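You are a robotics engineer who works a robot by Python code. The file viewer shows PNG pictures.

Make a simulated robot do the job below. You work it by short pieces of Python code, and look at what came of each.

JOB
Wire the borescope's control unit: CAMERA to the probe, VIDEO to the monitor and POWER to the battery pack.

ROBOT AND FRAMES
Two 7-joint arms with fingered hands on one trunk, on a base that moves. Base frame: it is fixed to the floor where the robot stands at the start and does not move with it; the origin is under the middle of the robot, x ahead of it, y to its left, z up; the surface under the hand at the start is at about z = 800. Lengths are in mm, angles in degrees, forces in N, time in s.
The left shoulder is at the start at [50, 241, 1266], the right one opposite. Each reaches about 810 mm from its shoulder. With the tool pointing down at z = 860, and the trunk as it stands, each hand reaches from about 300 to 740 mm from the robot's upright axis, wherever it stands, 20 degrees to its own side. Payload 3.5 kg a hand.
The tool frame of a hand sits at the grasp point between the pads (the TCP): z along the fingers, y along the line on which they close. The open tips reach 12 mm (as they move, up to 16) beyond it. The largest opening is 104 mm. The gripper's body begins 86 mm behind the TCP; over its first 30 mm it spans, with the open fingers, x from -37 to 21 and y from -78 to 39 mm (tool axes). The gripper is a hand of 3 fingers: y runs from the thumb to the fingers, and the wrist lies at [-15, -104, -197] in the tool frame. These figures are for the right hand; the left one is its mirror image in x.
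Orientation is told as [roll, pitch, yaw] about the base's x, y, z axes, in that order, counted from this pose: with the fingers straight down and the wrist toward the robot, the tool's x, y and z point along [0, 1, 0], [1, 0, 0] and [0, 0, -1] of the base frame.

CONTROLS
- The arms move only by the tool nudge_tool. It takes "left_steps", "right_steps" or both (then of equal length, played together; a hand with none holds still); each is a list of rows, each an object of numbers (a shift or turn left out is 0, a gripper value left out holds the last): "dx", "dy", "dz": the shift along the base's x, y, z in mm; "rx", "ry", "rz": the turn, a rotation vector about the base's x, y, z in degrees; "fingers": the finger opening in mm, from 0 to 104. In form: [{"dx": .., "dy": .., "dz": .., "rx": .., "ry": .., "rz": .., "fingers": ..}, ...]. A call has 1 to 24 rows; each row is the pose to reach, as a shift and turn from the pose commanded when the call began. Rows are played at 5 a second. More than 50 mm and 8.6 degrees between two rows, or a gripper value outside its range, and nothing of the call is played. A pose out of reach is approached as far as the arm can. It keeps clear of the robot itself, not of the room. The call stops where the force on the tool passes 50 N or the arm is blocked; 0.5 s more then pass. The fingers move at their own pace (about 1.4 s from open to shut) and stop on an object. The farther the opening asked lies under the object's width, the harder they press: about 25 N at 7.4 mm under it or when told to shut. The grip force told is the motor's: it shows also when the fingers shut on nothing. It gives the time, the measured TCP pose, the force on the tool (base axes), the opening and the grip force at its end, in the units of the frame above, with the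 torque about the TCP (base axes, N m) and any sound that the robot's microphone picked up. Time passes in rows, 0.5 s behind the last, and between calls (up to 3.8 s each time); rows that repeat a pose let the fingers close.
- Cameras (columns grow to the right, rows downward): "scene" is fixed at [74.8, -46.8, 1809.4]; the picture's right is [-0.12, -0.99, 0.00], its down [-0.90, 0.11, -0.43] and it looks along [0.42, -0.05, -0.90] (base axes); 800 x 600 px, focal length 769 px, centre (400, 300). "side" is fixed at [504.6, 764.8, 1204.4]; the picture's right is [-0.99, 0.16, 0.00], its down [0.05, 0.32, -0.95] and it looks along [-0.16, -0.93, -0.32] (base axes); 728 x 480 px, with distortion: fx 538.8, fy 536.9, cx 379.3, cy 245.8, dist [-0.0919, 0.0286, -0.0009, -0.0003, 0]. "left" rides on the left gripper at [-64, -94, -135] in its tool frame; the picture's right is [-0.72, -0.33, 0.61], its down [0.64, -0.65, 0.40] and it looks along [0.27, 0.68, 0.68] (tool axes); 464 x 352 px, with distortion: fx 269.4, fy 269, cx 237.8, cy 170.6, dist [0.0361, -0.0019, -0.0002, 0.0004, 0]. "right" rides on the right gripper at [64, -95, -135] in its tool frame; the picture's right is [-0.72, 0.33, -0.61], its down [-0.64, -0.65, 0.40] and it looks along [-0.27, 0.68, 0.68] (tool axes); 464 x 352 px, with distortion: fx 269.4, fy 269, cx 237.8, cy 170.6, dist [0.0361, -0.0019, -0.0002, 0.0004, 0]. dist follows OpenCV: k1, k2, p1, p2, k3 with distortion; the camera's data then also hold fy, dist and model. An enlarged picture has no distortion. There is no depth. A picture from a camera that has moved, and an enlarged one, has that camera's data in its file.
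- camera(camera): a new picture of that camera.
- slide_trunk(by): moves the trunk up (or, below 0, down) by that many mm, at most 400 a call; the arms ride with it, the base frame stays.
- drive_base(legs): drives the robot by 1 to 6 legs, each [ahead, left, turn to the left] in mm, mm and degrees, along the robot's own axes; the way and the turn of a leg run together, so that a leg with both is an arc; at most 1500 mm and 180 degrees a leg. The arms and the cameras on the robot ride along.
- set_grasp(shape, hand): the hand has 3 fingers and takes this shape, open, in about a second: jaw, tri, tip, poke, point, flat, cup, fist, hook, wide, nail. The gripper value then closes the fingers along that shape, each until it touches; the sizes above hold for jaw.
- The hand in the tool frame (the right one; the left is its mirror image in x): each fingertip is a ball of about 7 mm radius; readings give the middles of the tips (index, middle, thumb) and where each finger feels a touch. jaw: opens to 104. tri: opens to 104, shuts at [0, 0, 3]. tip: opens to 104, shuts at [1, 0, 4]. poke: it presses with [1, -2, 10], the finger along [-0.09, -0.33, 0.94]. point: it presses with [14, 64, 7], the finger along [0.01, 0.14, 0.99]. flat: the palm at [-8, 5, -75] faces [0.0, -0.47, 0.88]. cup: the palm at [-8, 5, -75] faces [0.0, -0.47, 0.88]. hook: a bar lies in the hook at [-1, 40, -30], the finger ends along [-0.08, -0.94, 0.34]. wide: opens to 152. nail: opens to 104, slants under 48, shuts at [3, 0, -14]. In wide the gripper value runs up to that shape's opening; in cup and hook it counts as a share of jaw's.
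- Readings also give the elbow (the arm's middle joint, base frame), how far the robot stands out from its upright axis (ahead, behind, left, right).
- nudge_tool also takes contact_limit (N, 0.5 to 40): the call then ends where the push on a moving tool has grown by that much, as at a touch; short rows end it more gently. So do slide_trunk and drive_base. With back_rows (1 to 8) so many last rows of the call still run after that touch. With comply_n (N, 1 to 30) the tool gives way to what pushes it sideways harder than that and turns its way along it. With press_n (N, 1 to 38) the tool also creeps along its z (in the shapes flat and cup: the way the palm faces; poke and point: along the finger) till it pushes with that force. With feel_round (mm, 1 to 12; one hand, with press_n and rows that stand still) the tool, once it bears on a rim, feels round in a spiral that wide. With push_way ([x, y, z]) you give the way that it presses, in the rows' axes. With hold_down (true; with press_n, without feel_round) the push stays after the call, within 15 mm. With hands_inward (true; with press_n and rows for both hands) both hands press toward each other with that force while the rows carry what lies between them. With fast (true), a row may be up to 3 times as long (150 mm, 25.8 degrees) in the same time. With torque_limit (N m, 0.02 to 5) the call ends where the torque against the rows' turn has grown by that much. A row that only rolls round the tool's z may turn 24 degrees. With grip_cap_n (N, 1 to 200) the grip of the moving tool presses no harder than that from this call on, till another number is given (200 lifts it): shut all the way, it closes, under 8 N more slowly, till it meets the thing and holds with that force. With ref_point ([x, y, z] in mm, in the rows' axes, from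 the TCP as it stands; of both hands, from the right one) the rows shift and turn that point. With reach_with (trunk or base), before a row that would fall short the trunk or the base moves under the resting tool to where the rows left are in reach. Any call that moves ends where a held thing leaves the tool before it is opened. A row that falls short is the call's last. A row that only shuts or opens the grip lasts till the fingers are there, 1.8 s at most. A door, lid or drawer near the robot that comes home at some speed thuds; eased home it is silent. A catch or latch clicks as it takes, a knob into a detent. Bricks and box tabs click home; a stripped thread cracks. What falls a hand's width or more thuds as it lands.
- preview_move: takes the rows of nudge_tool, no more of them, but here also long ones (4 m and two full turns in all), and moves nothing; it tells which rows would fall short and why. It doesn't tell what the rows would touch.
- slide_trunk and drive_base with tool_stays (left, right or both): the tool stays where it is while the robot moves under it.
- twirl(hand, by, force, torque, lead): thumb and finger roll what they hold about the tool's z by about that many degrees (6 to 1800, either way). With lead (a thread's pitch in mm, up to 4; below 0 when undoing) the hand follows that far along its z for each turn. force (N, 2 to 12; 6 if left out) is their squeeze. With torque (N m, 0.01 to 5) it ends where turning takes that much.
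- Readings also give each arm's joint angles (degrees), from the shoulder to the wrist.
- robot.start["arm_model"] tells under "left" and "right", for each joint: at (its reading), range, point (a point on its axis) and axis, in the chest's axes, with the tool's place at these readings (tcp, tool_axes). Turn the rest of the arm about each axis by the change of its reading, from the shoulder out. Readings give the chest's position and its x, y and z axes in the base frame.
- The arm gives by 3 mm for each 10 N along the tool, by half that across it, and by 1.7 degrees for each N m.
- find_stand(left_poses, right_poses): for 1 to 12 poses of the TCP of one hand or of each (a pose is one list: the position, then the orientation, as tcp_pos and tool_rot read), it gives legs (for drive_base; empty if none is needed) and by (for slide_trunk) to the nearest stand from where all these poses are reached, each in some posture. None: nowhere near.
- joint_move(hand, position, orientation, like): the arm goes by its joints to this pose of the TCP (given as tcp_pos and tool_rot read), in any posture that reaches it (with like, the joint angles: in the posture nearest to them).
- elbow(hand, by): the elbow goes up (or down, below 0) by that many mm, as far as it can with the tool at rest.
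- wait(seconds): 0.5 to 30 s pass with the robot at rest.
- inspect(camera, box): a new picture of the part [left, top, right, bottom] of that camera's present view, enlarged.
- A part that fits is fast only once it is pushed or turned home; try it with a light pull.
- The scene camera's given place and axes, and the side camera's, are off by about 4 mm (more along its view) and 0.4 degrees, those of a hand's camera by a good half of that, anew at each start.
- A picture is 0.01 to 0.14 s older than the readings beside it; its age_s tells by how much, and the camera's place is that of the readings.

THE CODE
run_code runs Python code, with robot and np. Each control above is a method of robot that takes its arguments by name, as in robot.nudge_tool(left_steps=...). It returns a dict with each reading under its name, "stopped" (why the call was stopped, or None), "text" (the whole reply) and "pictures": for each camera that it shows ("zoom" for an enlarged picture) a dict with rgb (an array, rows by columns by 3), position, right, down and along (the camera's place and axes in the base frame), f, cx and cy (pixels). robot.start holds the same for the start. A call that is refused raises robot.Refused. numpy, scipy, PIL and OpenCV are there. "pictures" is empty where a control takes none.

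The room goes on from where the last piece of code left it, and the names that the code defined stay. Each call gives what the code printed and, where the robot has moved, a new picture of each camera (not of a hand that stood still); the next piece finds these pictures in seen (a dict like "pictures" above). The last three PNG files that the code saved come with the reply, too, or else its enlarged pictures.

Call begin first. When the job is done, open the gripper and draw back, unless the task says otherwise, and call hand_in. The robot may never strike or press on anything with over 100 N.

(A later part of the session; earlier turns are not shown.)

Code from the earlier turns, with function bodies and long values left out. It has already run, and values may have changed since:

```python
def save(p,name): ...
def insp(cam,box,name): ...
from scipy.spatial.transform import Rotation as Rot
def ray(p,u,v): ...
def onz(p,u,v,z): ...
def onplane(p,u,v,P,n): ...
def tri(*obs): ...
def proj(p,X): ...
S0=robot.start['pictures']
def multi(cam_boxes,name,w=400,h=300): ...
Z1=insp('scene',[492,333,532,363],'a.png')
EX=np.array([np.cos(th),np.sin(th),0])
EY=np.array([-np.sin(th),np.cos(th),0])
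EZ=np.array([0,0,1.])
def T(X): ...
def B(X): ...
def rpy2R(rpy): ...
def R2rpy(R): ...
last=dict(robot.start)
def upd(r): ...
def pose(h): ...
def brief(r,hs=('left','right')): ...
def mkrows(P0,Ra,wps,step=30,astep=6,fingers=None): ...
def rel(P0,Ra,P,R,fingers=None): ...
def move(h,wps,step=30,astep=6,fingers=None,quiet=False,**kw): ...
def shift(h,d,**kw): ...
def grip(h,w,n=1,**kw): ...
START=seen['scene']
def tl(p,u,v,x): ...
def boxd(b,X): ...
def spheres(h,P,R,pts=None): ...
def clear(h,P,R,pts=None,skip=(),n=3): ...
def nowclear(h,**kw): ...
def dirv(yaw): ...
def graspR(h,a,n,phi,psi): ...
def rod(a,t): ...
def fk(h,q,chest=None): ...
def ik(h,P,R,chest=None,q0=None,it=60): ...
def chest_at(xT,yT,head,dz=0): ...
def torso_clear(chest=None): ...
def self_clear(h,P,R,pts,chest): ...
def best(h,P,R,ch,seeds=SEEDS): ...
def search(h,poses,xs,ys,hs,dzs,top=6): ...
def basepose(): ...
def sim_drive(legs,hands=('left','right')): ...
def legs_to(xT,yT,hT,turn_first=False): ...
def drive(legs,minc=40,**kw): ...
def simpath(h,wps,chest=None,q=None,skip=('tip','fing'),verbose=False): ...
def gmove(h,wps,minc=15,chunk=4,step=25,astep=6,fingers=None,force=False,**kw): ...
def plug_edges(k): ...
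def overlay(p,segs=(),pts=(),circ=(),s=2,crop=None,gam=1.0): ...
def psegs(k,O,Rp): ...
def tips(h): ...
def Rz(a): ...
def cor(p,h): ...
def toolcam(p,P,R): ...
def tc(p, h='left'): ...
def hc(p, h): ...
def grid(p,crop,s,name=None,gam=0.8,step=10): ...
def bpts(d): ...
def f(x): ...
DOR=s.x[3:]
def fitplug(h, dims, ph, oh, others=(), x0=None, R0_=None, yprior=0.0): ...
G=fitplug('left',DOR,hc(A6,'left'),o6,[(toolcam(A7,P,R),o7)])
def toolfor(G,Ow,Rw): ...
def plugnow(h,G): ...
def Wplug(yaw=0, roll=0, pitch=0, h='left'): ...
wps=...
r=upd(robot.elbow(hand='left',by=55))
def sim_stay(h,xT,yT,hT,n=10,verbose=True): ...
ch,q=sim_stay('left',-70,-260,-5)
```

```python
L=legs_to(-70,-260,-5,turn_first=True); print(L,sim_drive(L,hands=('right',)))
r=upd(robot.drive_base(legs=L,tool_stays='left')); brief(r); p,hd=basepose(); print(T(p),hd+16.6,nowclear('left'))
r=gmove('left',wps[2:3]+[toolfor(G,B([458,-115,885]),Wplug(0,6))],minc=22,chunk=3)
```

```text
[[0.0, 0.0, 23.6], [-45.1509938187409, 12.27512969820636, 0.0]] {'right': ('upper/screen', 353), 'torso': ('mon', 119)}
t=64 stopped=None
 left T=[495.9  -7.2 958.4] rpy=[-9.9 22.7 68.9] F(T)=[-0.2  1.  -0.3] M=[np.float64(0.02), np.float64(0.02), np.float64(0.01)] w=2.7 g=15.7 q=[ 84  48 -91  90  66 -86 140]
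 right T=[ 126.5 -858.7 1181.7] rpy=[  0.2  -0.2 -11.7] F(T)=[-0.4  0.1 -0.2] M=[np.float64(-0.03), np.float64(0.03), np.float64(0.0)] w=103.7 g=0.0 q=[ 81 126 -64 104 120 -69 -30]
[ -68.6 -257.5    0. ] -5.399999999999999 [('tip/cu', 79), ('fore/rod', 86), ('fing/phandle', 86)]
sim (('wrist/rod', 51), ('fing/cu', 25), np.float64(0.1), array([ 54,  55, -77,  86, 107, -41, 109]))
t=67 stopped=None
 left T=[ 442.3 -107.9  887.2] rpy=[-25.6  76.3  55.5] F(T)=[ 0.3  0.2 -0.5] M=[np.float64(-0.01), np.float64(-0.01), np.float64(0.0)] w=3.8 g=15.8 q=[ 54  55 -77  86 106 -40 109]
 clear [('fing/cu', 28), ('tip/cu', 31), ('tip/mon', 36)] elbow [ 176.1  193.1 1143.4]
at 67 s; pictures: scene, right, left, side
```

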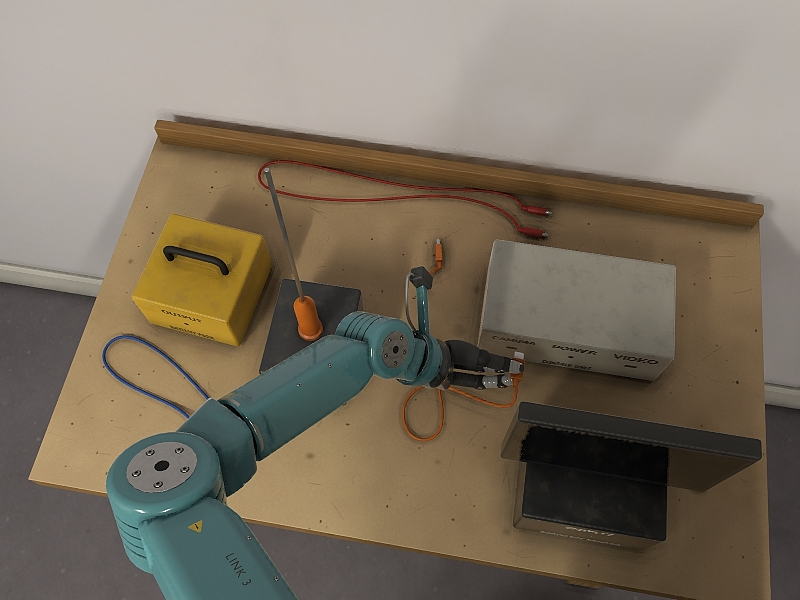

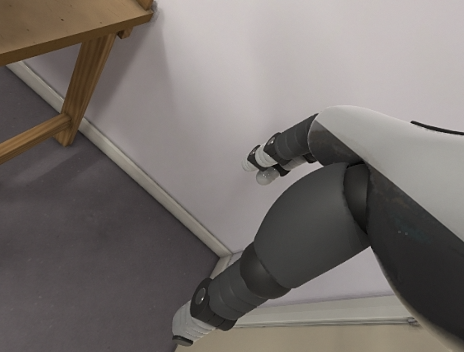

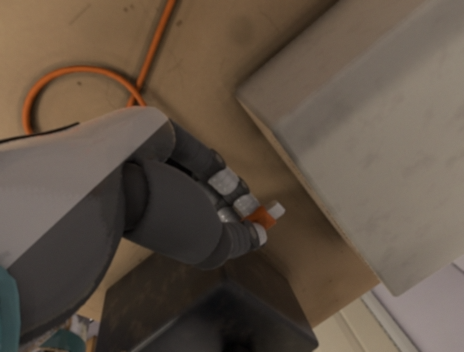

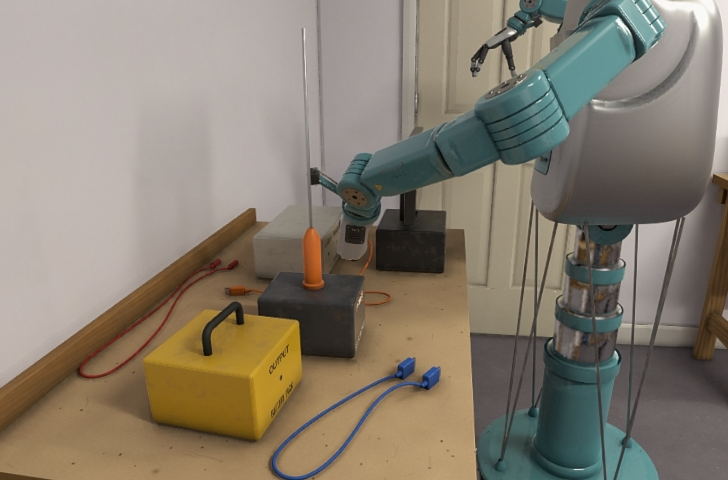

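```python
r=gmove('left',[toolfor(G,B([468,-109,853]),Wplug(0,2))],minc=10,step=8,contact_limit=3)
def zoomat(cam,X,w,name,p=None,asp=0.75):
    p=p or (S0[cam] if cam in('scene','side') else seen[cam]); u,v=proj(p,X)
    return insp(cam,[int(round(u-w/2)),int(round(v-w*asp/2)),int(round(u+w/2)),int(round(v+w*asp/2))],name)
def blade_segs(dims,O,Rp):
    M={k:O+Rp@np.array(v) for k,v in bpts(dims).items()}
    E=[('b+','c+'),('c+','t+'),('t+','t-'),('t-','c-'),('c-','b-'),('b-','b+'),('B+','C+'),('C+','T+'),('T+','T-'),('T-','C-'),('C-','B-'),('B-','B+'),('t+','T+'),('t-','T-'),('b-','B-'),('b+','B+')]
    return [(M[a],M[b]) for a,b in E]
B1=zoomat('scene',B([475,-109,848]),60,'a.png')
B2=insp('left',[225,175,305,255],'b.png')
overlay(B1,blade_segs(DOR,*plugnow('left',G)),s=1).save('a.png')
overlay(hc(B2,'left'),blade_segs(DOR,*G)).save('b.png')
B3=insp('side',[300,150,400,290],'c.png')
```

```text
sim (('wrist/phandle', 17), ('fing/table', 11), np.float64(0.0), array([ 48,  49, -72,  73, 117, -42,  93]))
t=70 stopped=None
 left T=[453.6 -98.4 854.4] rpy=[-33.3  79.9  47.6] F(T)=[ 0.8 -0.1  0.4] M=[np.float64(0.04), np.float64(0.01), np.float64(0.0)] w=3.8 g=15.7 q=[ 48  49 -71  72 116 -43  92]
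 clear [('fing/table', 12), ('wrist/phandle', 14), ('fing/cu', 17)] elbow [ 176.9  170.2 1115.4]
at 70 s; pictures: scene, left, side, a.png, b.png, c.png
```

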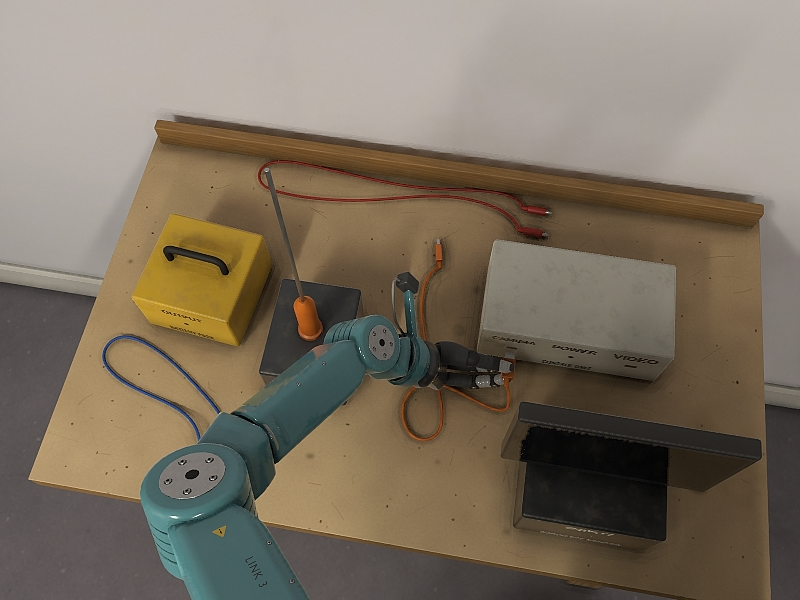

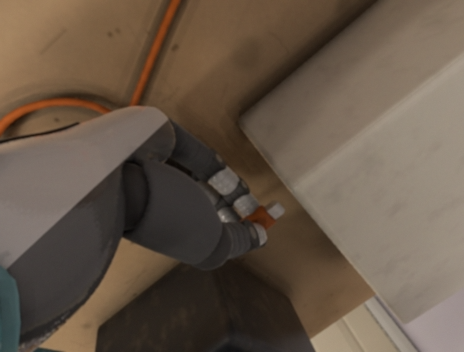

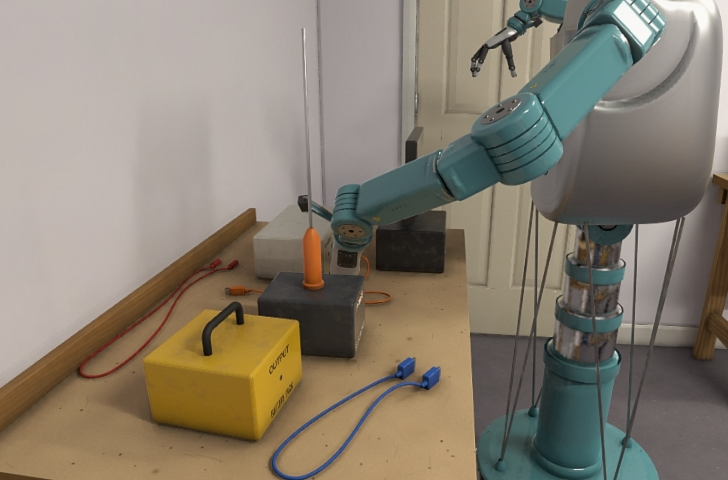

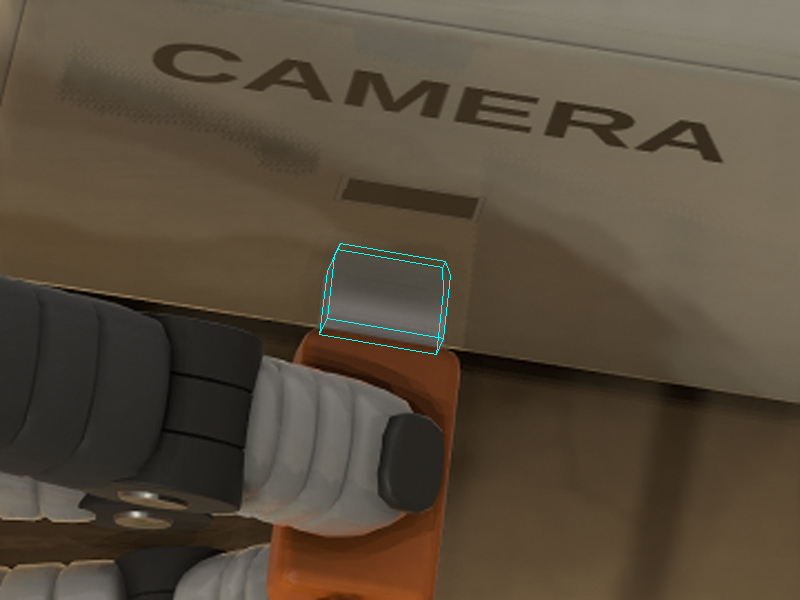

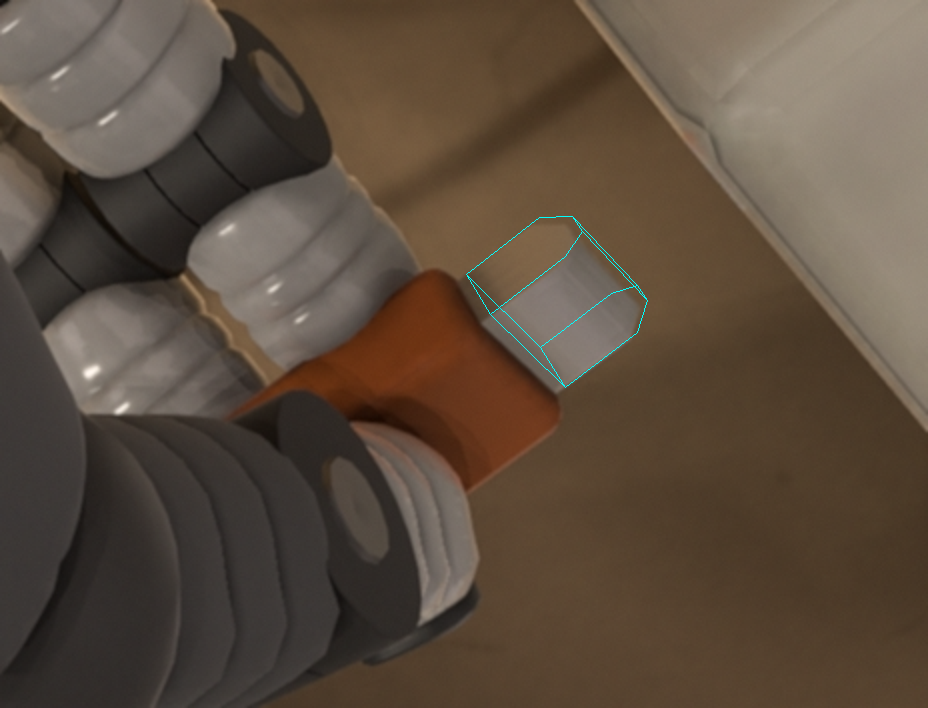

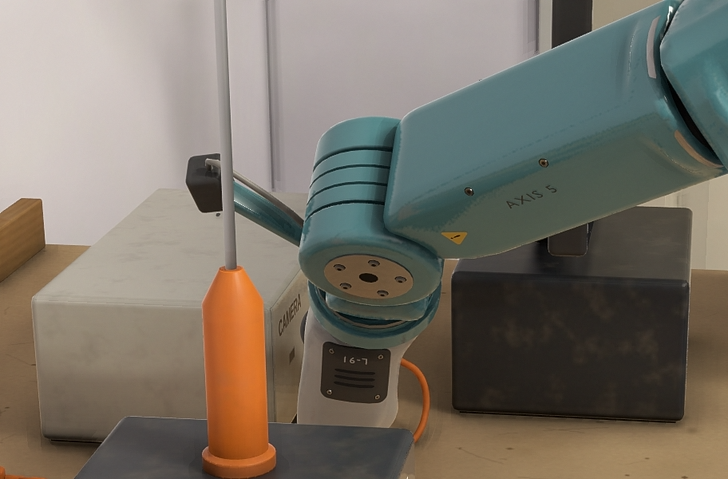

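```python
O,Rp=plugnow('left',G); print('O',T(O),'a',T(Rp[:,0])*100,'n',T(Rp[:,1])*100)
for z in(844,845,846,847): print(T(onz(B1,410,198,z)))
P,R=pose('left')
def hw(p,h):
    q=hc(p,h); P,R=pose(h); w=dict(q); w['position']=P+R@q['position']
    for k in('right','down','along'): w[k]=R@q[k]
    return w
W=hw(B2,'left'); print('cam',T(W['position']))
print([T(onz(W,u,v,z)) for u,v,z in[(288,0,870),(464,215,887)]])
Wf=hw(seen['left'],'left'); print([T(onz(Wf,u,v,z)) for u,v,z in[(239,122,802),(298,194,888),(403,322,888)]])
print([T(onz(B1,u,v,z)) for u,v,z in[(0,278,802),(800,403,802),(230,0,887),(800,82,887)]])
print([T(onz(START,u,v,z)) for u,v,z in[(478,353,802),(654,380.5,802)]])
```

```text
O [ 468.9 -107.   853.1] a [100.   -0.3   0.3] n [  0.3   3.6 -99.9]
[ 487.9 -109.   844. ]
[ 487.5 -108.9  845. ]
[ 487.1 -108.8  846. ]
[ 486.6 -108.7  847. ]
cam [490.6  25.7 973.8]
[array([488.3, -69.3, 870. ]), array([488.3, -98.5, 887. ])]
[array([490. , -68.4, 802. ]), array([490.3, -70.1, 888. ]), array([ 489.4, -296.8,  888. ])]
[array([489.3, -71.1, 802. ]), array([ 489.2, -155.3,  802. ]), array([487.7, -85.7, 887. ]), array([ 488.2, -141.2,  887. ])]
[array([489.9, -66.8, 802. ]), array([ 489.5, -311.2,  802. ])]
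at 70 s; pictures: none, as the robot has not moved
```

```python
def row(d,rot=None,**k):
    d=B(d); r=dict(dx=float(d[0]),dy=float(d[1]),dz=float(d[2]),**k)
    if rot is not None: v=B(rot); r.update(rx=float(v[0]),ry=float(v[1]),rz=float(v[2]))
    return r
def nud(h,rows,**kw):
    r=upd(robot.nudge_tool(**{h+'_steps':rows},**kw)); brief(r,(h,))
    for k in r:
        if k not in ('text',) and (k.startswith(h) and ('touch' in k or 'mean' in k) or 'sound' in k or 'heard' in k): print('  ',k,r[k] if 'mean' not in k else T(r[k]))
    tl_=r['text'].split('\n'); ex=[l for l in tl_ if not l.startswith(('left','right','t:','trunk','robot','stands','chest','stopped in'))]
    if ex: print('  ',ex)
    return r
r=nud('left',[row([4,-1,-1]),row([7,-1,-1])]+[row([7+0.7*i,-1,-1]) for i in range(1,11)],contact_limit=2)
O,Rp=plugnow('left',G); print('O',T(O))
B1=zoomat('scene',B([480,-109,848]),50,'a.png')
B2=insp('left',[225,175,305,255],'b.png')
```

```text
t=73 stopped=stopped in row 12 (left hand): the force on the tool changed by as much as was asked; the commanded pose now lies on the row's line, as far along as the tool got
 left T=[ 465.2 -100.   854.4] rpy=[-33.6  79.9  47.4] F(T)=[-1.5  0.3  0.1] M=[np.float64(-0.02), np.float64(-0.03), np.float64(-0.03)] w=2.5 g=16.0 q=[ 49  47 -70  69 116 -45  91]
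   left_touch [[-6.9, 4.9, 3.0], [12.3, 3.2, 4.3], [1.2, -4.8, 3.2]]
O [ 480.5 -108.5  853.1]
at 73 s; pictures: scene, left, side, a.png, b.png
```

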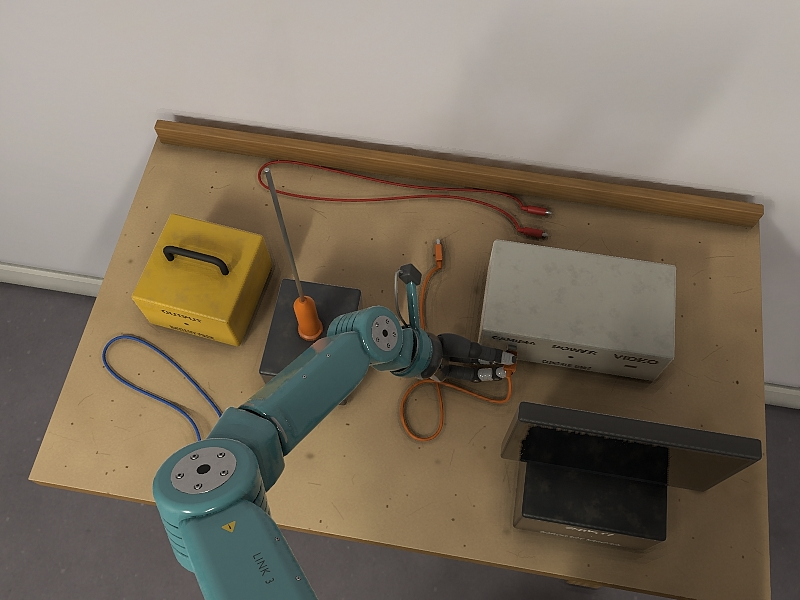

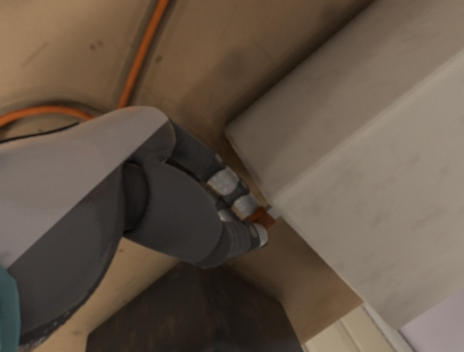

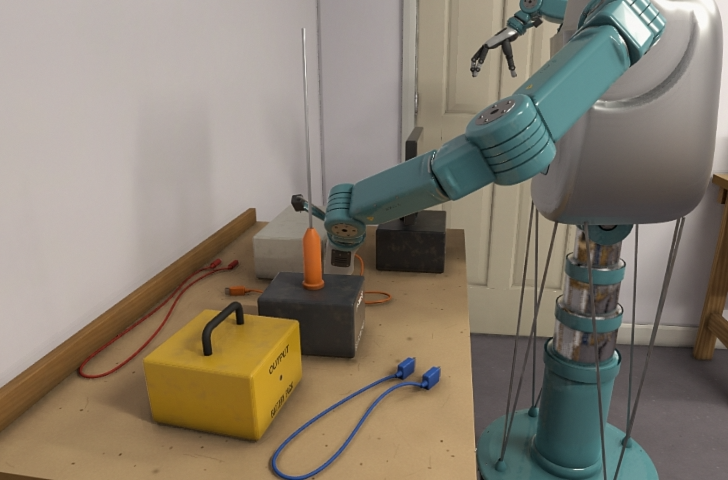

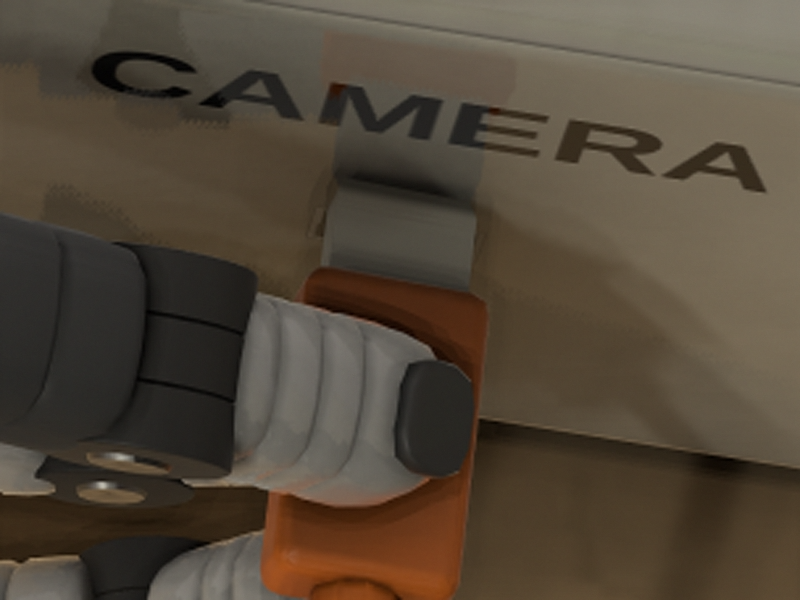

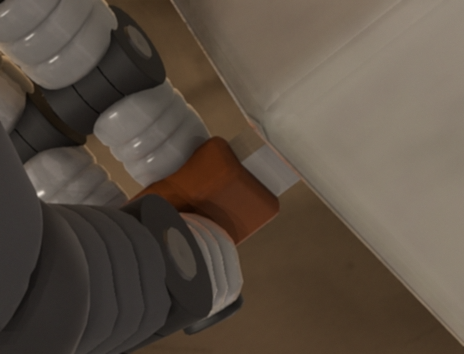

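```python
def wall(p,u,v,X): return T(onplane(p,u,v,B([X,0,0]),EX))
print('tip top',wall(B1,338,181,488.5),wall(B1,473,203,488.5))
print('slot',wall(Z1,396,298,488.5), proj(B1,B(wall(Z1,396,298,488.5))))
grid(B1,[290,150,510,290],4,'a.png',gam=0.6)
```

```text
tip top [ 488.5 -102.9  852.2] [ 488.5 -114.4  851.9]
slot [ 488.5 -109.1  842.5] [395.4 234.9]
at 73 s; pictures: a.png
```

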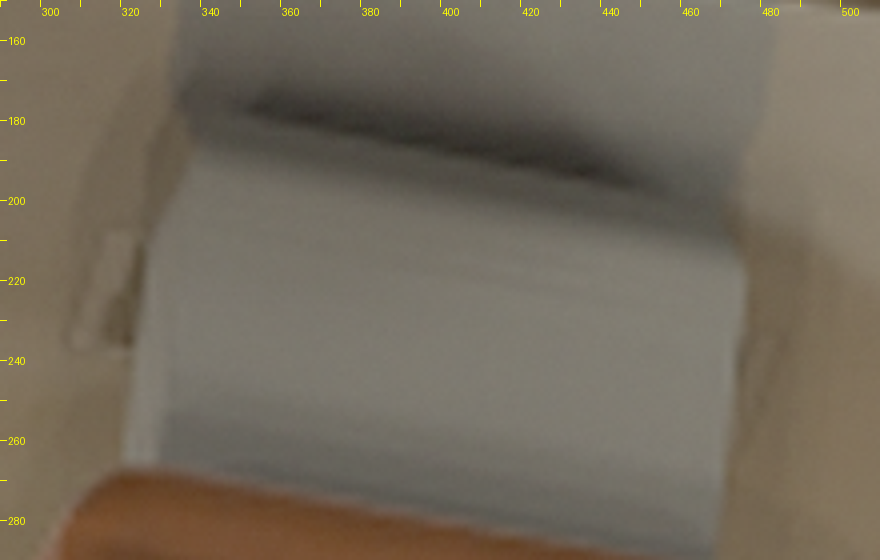

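```python
r=nud('left',[row([-2.5,0,0]),row([-2.5,-0.4,-4]),row([-2.5,-0.4,-7]),row([-2.5,-0.4,-9]),row([-2.5,-0.4,-9])],contact_limit=4)
if not r['stopped']:
    r=nud('left',[row([0.8*i,0,0]) for i in range(1,15)],contact_limit=4)
O,Rp=plugnow('left',G); print('O',T(O))
B1=zoomat('scene',B([480,-109,848]),50,'a.png')
B2=insp('left',[225,175,305,255],'b.png')
```

```text
t=74 stopped=None
 left T=[ 461.9 -100.1  845.3] rpy=[-33.4  80.   47.4] F(T)=[ 0.4 -0.6 -1.6] M=[np.float64(0.0), np.float64(-0.02), np.float64(0.0)] w=2.6 g=15.8 q=[ 48  46 -70  68 117 -45  90]
   left_touch [[-5.2, 5.5, 2.9], [12.1, 3.1, 4.2], [0.9, -4.8, 2.9]]
t=77 stopped=stopped in row 10 (left hand): the force on the tool changed by as much as was asked; the commanded pose now lies on the row's line, as far along as the tool got
 left T=[467.4 -99.5 844.3] rpy=[-33.4  79.9  47.4] F(T)=[-0.9 -0.2 -0.1] M=[np.float64(0.01), np.float64(-0.02), np.float64(-0.01)] w=2.6 g=15.9 q=[ 48  45 -70  66 117 -46  89]
   left_touch [[-5.3, 3.6, 3.1], [11.1, 3.5, 3.8], [0.7, -4.9, 2.5]]
O [ 482.7 -108.1  843. ]
at 77 s; pictures: scene, left, side, a.png, b.png
```

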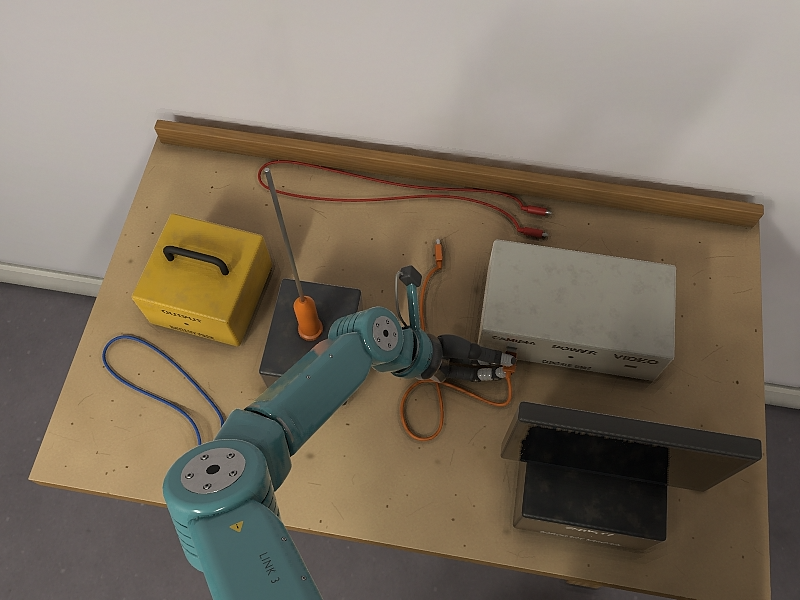

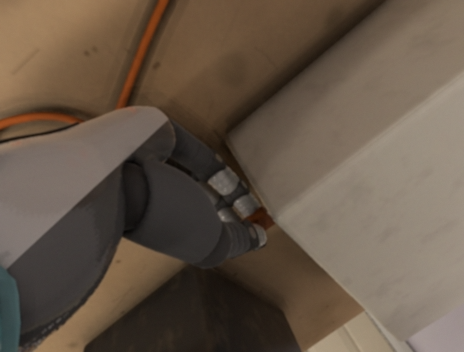

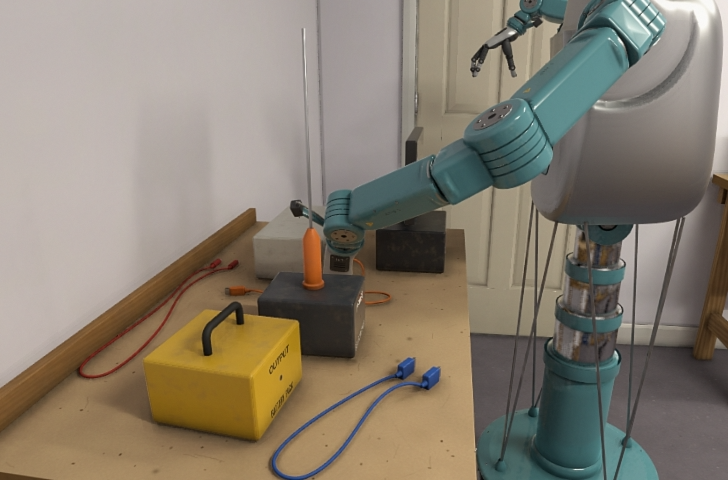

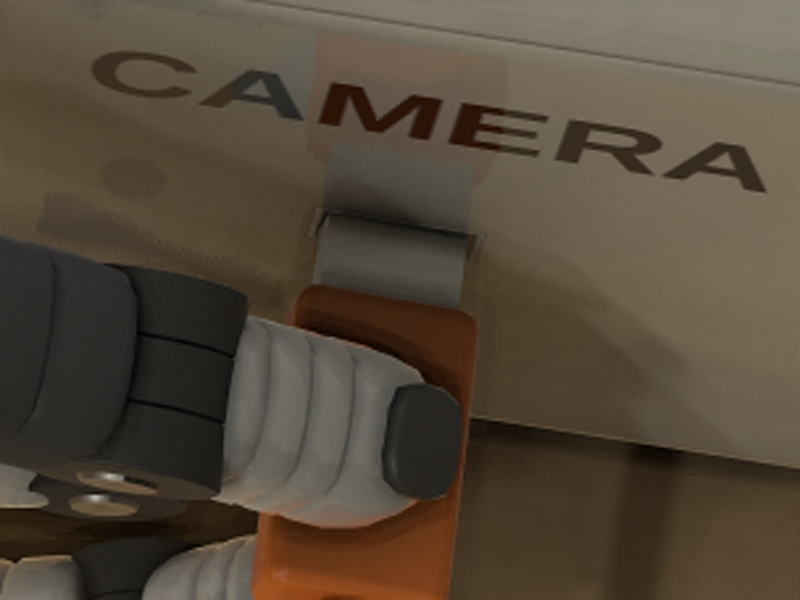

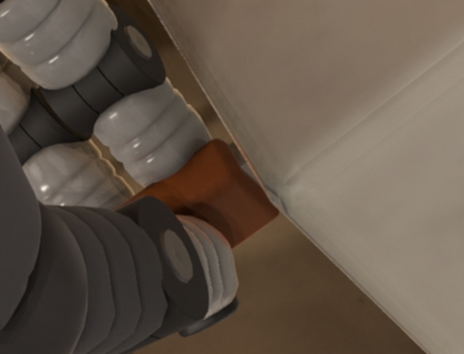

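```python
r=nud('left',[row([0.7*i,0,0],fingers=0) for i in range(1,14)],contact_limit=9,grip_cap_n=22)
O,Rp=plugnow('left',G); print('O',T(O))
B1=zoomat('scene',B([480,-109,848]),50,'a.png')
B2=insp('left',[225,175,305,255],'b.png')
```

```text
t=79 stopped=stopped in row 11 (left hand): the force on the tool changed by as much as was asked; the commanded pose now lies on the row's line, as far along as the tool got
 left T=[467.  -99.8 843.9] rpy=[-31.8  79.9  48.6] F(T)=[-4.9  0.3  0.5] M=[np.float64(-0.05), np.float64(0.01), np.float64(0.02)] w=3.6 g=22.0 q=[ 48  45 -70  65 117 -47  89]
   left_touch [[-7.0, 4.5, 2.5], [9.8, 4.5, 4.3], [-0.3, -4.6, 3.4]]
O [ 482.1 -108.4  842.5]
at 79 s; pictures: scene, side, a.png, b.png
```

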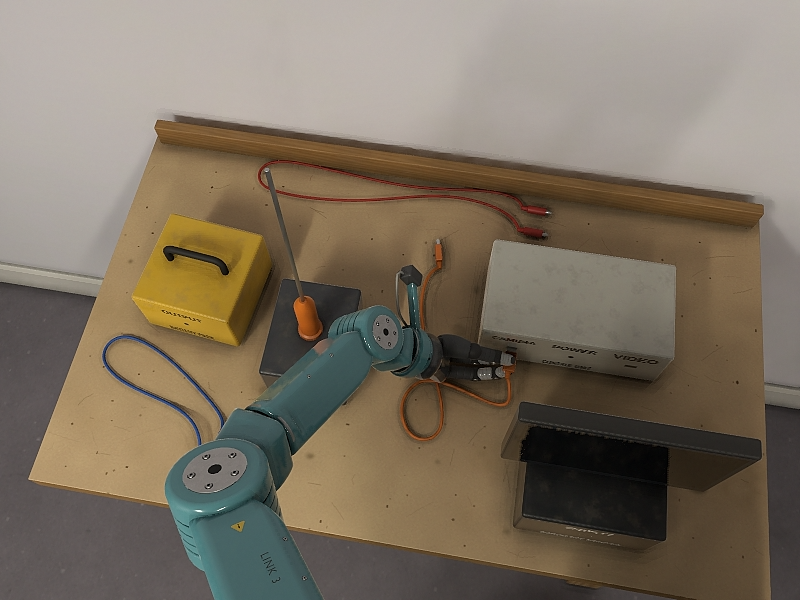

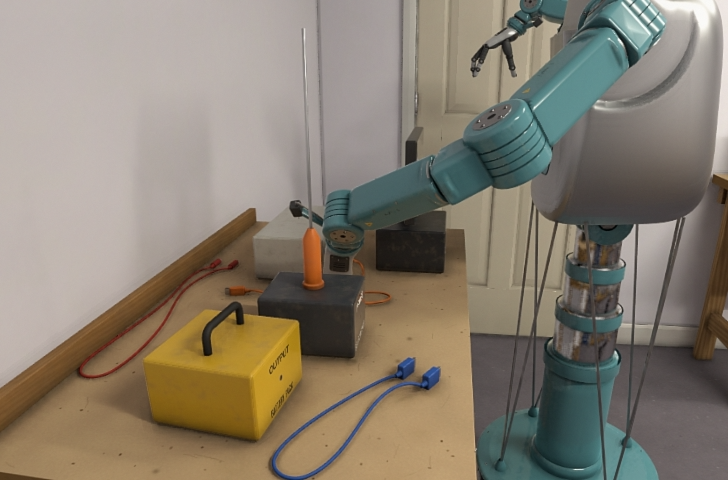

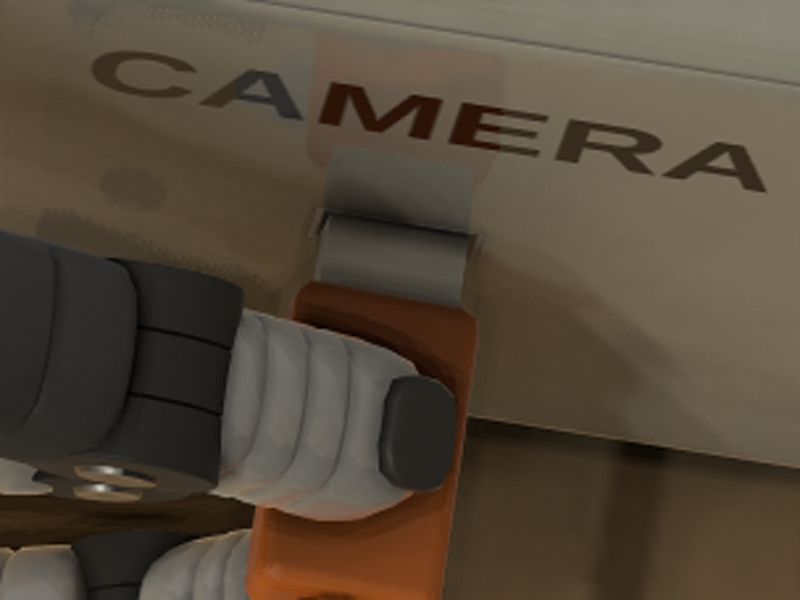

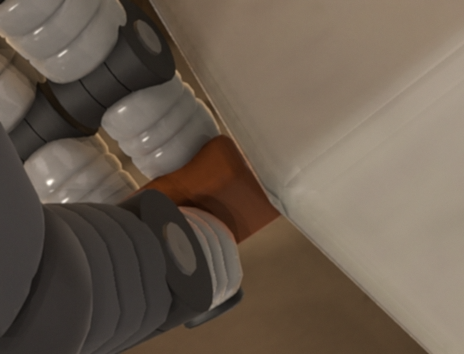

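```python
r=nud('left',[row([0,0,0])]*15,press_n=14,push_way=[float(v) for v in EX],comply_n=2,grip_cap_n=30)
print(r['text'].split('\n')[-3:])
O,Rp=plugnow('left',G); print('O',T(O))
B1=zoomat('scene',B([480,-109,848]),50,'a.png')
B2=insp('left',[225,175,305,255],'b.png')
```

```text
t=82 stopped=None
 left T=[478.3 -98.2 842.1] rpy=[-24.5  80.1  56.1] F(T)=[-11.3   3.6   0. ] M=[np.float64(0.03), np.float64(0.05), np.float64(-0.04)] w=2.9 g=24.7 q=[ 50  42 -69  60 117 -49  88]
   left_mean force [-9.4  1.8 -1.3]
   left_touch [[-2.7, 4.4, 2.2], [11.5, 6.5, 4.1], [6.6, -3.6, 2.6]]
['stands out: [576.0, 240.0, 494.0, 663.0]', 'chest position: [-114.4, -237.4, 1267.7]', 'chest axes: [[0.9254, -0.37, -0.0818], [0.3713, 0.9285, -0.0002], [0.076, -0.0302, 0.9966]]']
O [ 493.5 -106.8  840.4]
at 82 s; pictures: scene, left, side, a.png, b.png
```

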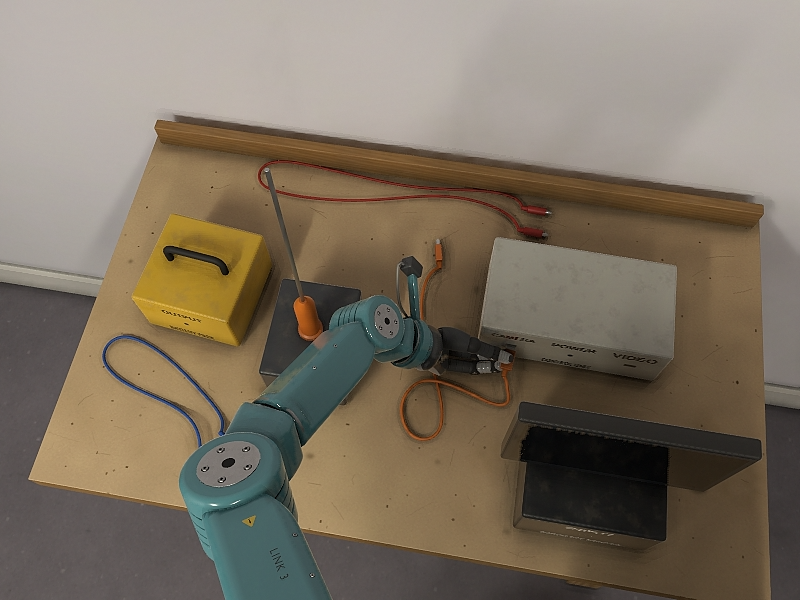

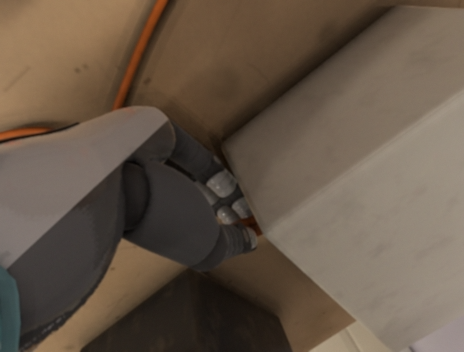

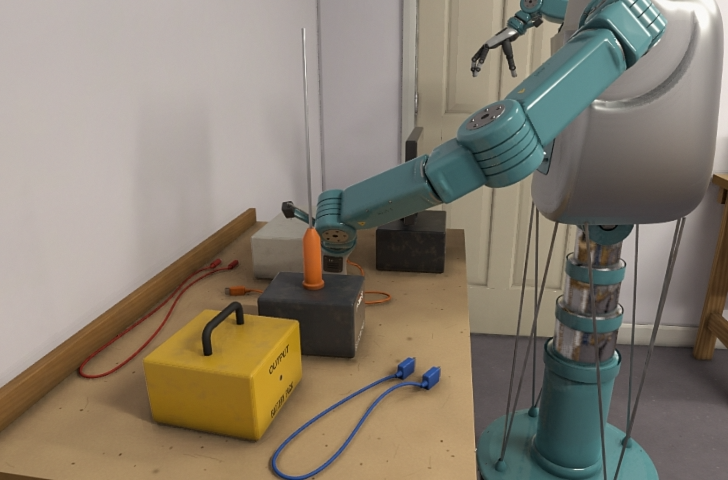

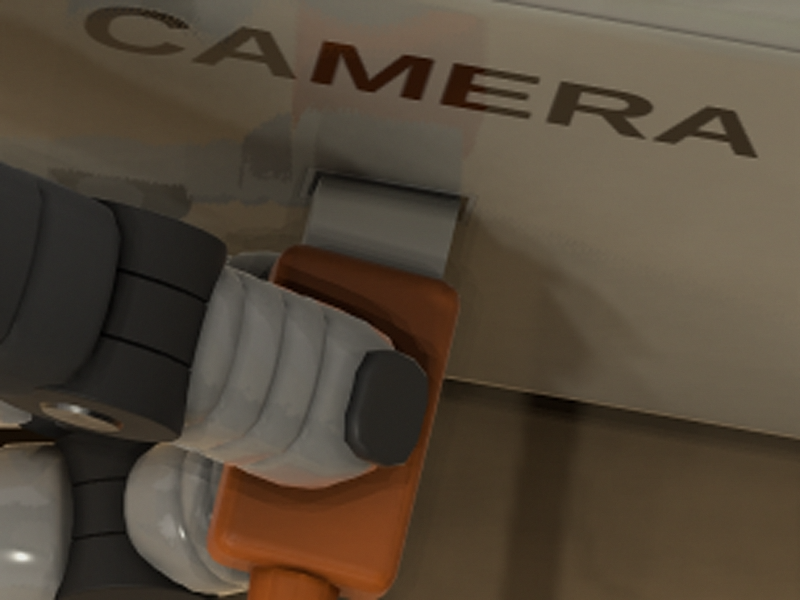

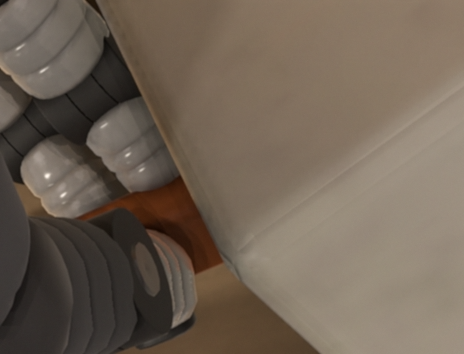

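```python
r=nud('left',[row([-2*i,0,0.2*i]) for i in range(1,11)]+[row([-20,0,2])]*2)
print(r['left_fingertips'])
B1=zoomat('scene',B([480,-109,848]),50,'a.png')
B2=insp('left',[225,175,305,255],'b.png')
overlay(hc(B2,'left'),blade_segs(DOR,*G)).save('b.png')
B3=zoomat('side',B([490,-109,845]),40,'c.png')
```

```text
t=85 stopped=None
 left T=[464.4 -99.1 844.8] rpy=[-27.   80.1  54. ] F(T)=[0.1 0.  0.9] M=[np.float64(0.01), np.float64(0.01), np.float64(-0.04)] w=2.9 g=24.9 q=[ 48  46 -70  67 116 -46  92]
   left_mean force [-0.3 -0.1  0.2]
   left_touch [[-3.5, 4.0, 2.9], [11.6, 4.8, 5.6], [5.4, -4.3, 1.4]]
[[-4.2, 7.8, 3.0], [10.6, 9.7, 4.8], [5.3, -8.8, 2.0]]
at 85 s; pictures: scene, left, side, a.png, b.png, c.png
```

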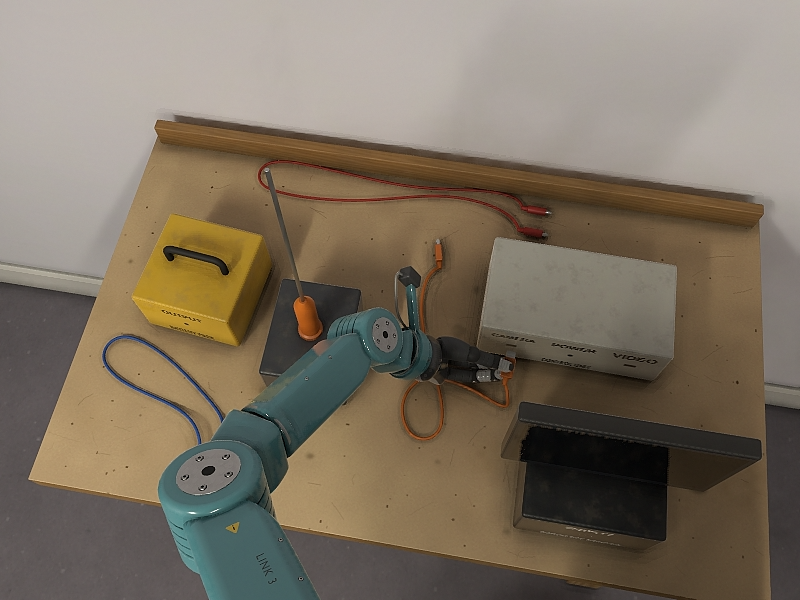

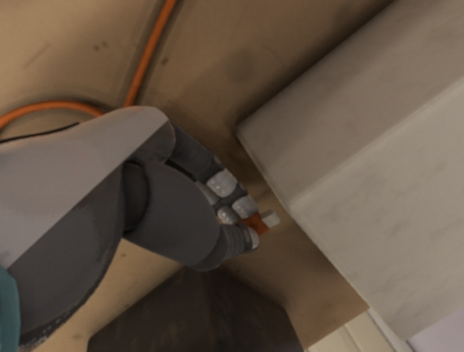

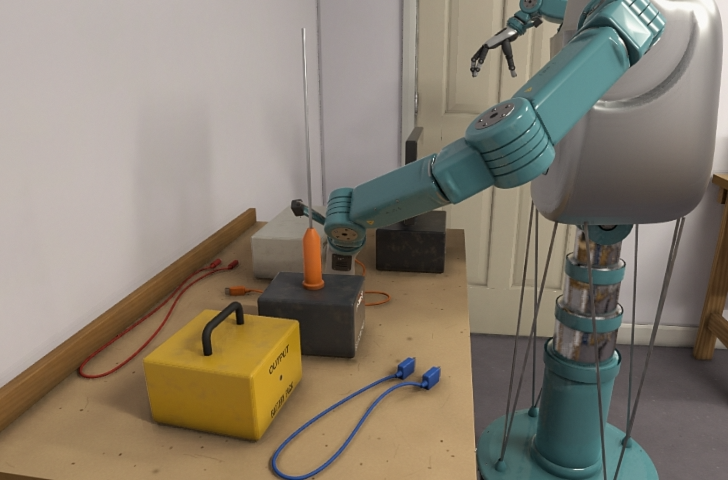

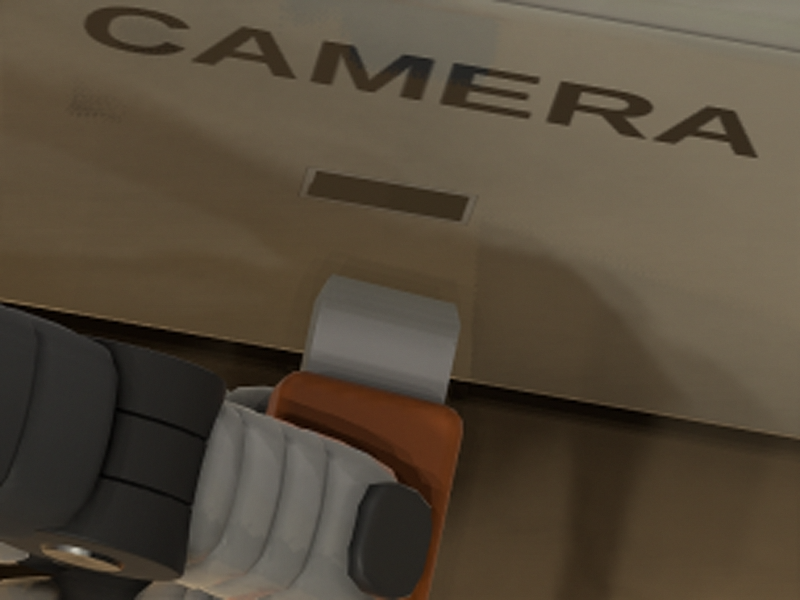

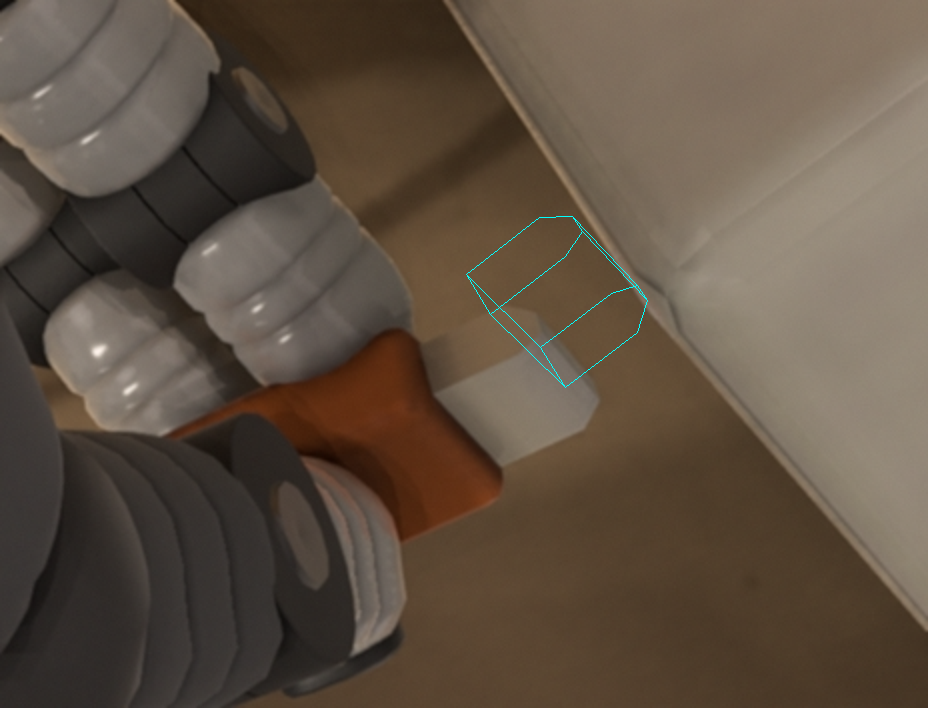

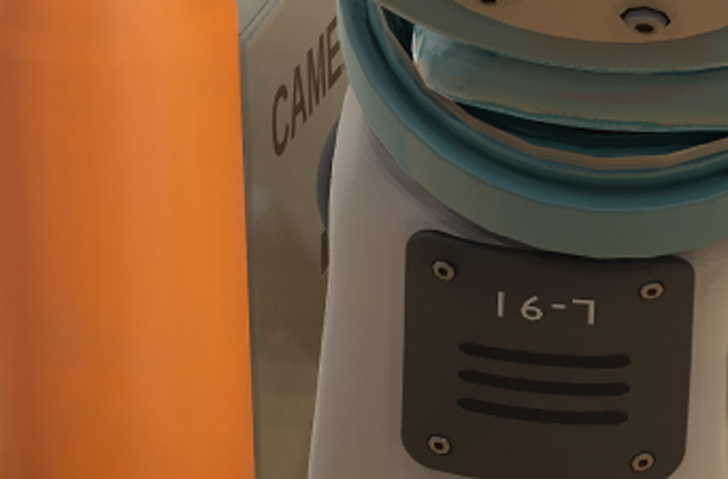

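```python
grid(B2,[170,130,330,290],5,'a.png',gam=0.6)
o={'b+':(210.5,171.5),'b-':(218.5,197),'c+':(250,153),'c-':(260,176),'t+':(268.5,157),'T-':(299.5,200),'C-':(292.5,215),'B-':(251,233.5)}
G2=fitplug('left',DOR,hc(B2,'left'),o)
O,Rp=plugnow('left',G2); print('O',T(O),'a',T(Rp[:,0])*100,'n',T(Rp[:,1])*100)
print([G2[1].T@(np.array(t)-G2[0]) for t in last['left_fingertips']])
overlay(B1,blade_segs(DOR,O,Rp),s=1).save('b.png')
```

```text
O [-7.6 -1.7  9.8] rotvec [ 6.5 11.3  7. ] shifts [] res 1.8 a [-97.3 -13.2  18.8] n [-11.   98.6  12.4] psi 7.1
O [ 473.2 -108.   845.5] a [98.1 -8.2 17.7] n [ 18.2   5.3 -98.2]
[array([-5.9,  8.1,  6.9]), array([-20.2,   8.6,   2.3]), array([-13.1,  -9.4,   4.3])]
at 85 s; pictures: a.png, b.png
```

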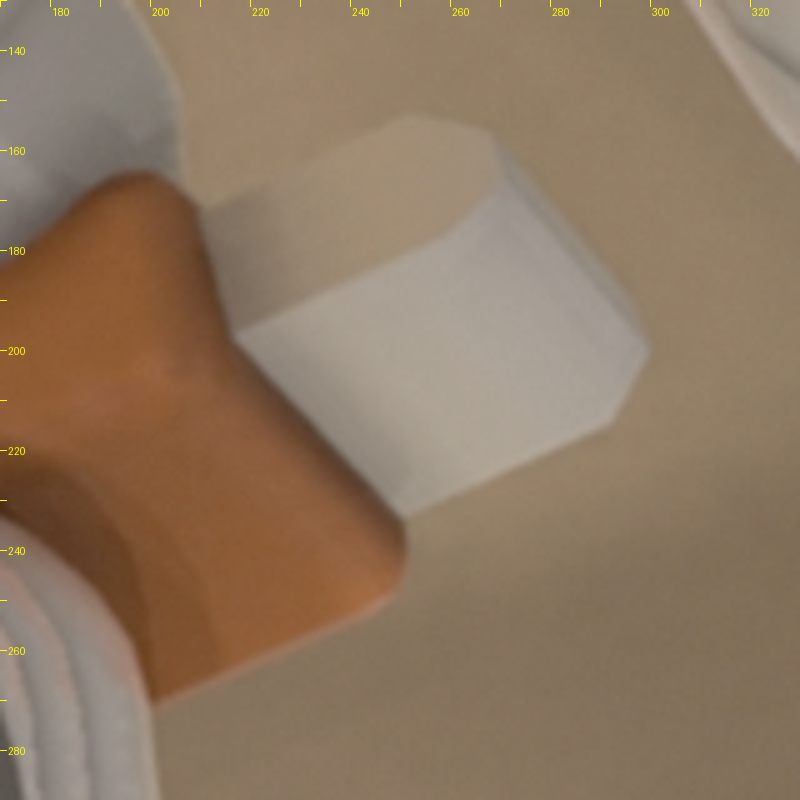

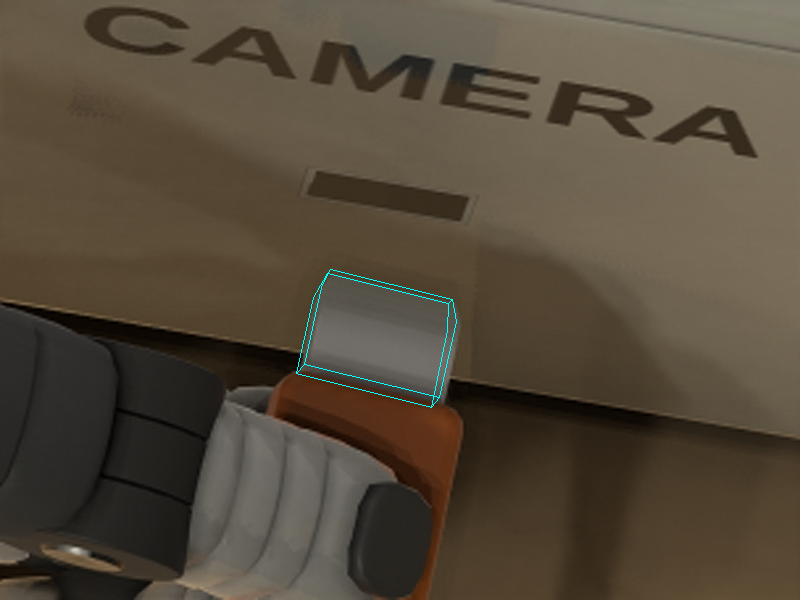

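```python
G=G2
print('slot',[wall(B1,390,195,X) for X in(491.5,492,492.5)], [T(onz(B1,u,v,803.8)) for u,v in[(0,300),(800,440)]])
tg=toolfor(G,B([476,-108.2,844]),Wplug(-0.7,1))
print(clear('left',*tg,n=5))
r=gmove('left',[tg],minc=5,step=5,astep=2,chunk=12,contact_limit=4)
O,Rp=plugnow('left',G); print('O',T(O),'a',T(Rp[:,0])*100,'n',T(Rp[:,1])*100)
B1=zoomat('scene',B([480,-109,848]),50,'a.png')
overlay(B1,blade_segs(DOR,O,Rp),s=1).save('a.png')
B2=insp('left',[225,175,305,255],'b.png')
overlay(hc(B2,'left'),blade_segs(DOR,*G)).save('b.png')
```

```text
slot [array([ 491.5, -108.1,  843.8]), array([ 492. , -108.2,  842.6]), array([ 492.5, -108.3,  841.4])] [array([492.7, -78.5, 803.8]), array([ 491.1, -149.7,  803.8])]
[('fing/table', 2), ('wrist/phandle', 5), ('tip/cu', 10), ('fing/cu', 10), ('wrist/rod', 19)]
sim (('wrist/phandle', 6), ('fing/table', 2), np.float64(0.3), array([ 50,  44, -70,  62, 119, -53,  98]))
t=87 stopped=None
 left T=[ 465.9 -100.2  847.3] rpy=[ 38.5  80.  122.3] F(T)=[-0.3  0.7  0.3] M=[np.float64(0.02), np.float64(-0.01), np.float64(0.0)] w=2.9 g=24.7 q=[ 50  44 -70  62 119 -54  98]
 clear [('fing/table', 5), ('wrist/phandle', 6), ('tip/cu', 10)] elbow [ 192.1  148.1 1104.9]
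O [ 475.3 -108.5  846.8] a [100.   -1.6  -0.1] n [  -0.1    1.2 -100. ]
at 87 s; pictures: scene, left, side, a.png, b.png
```

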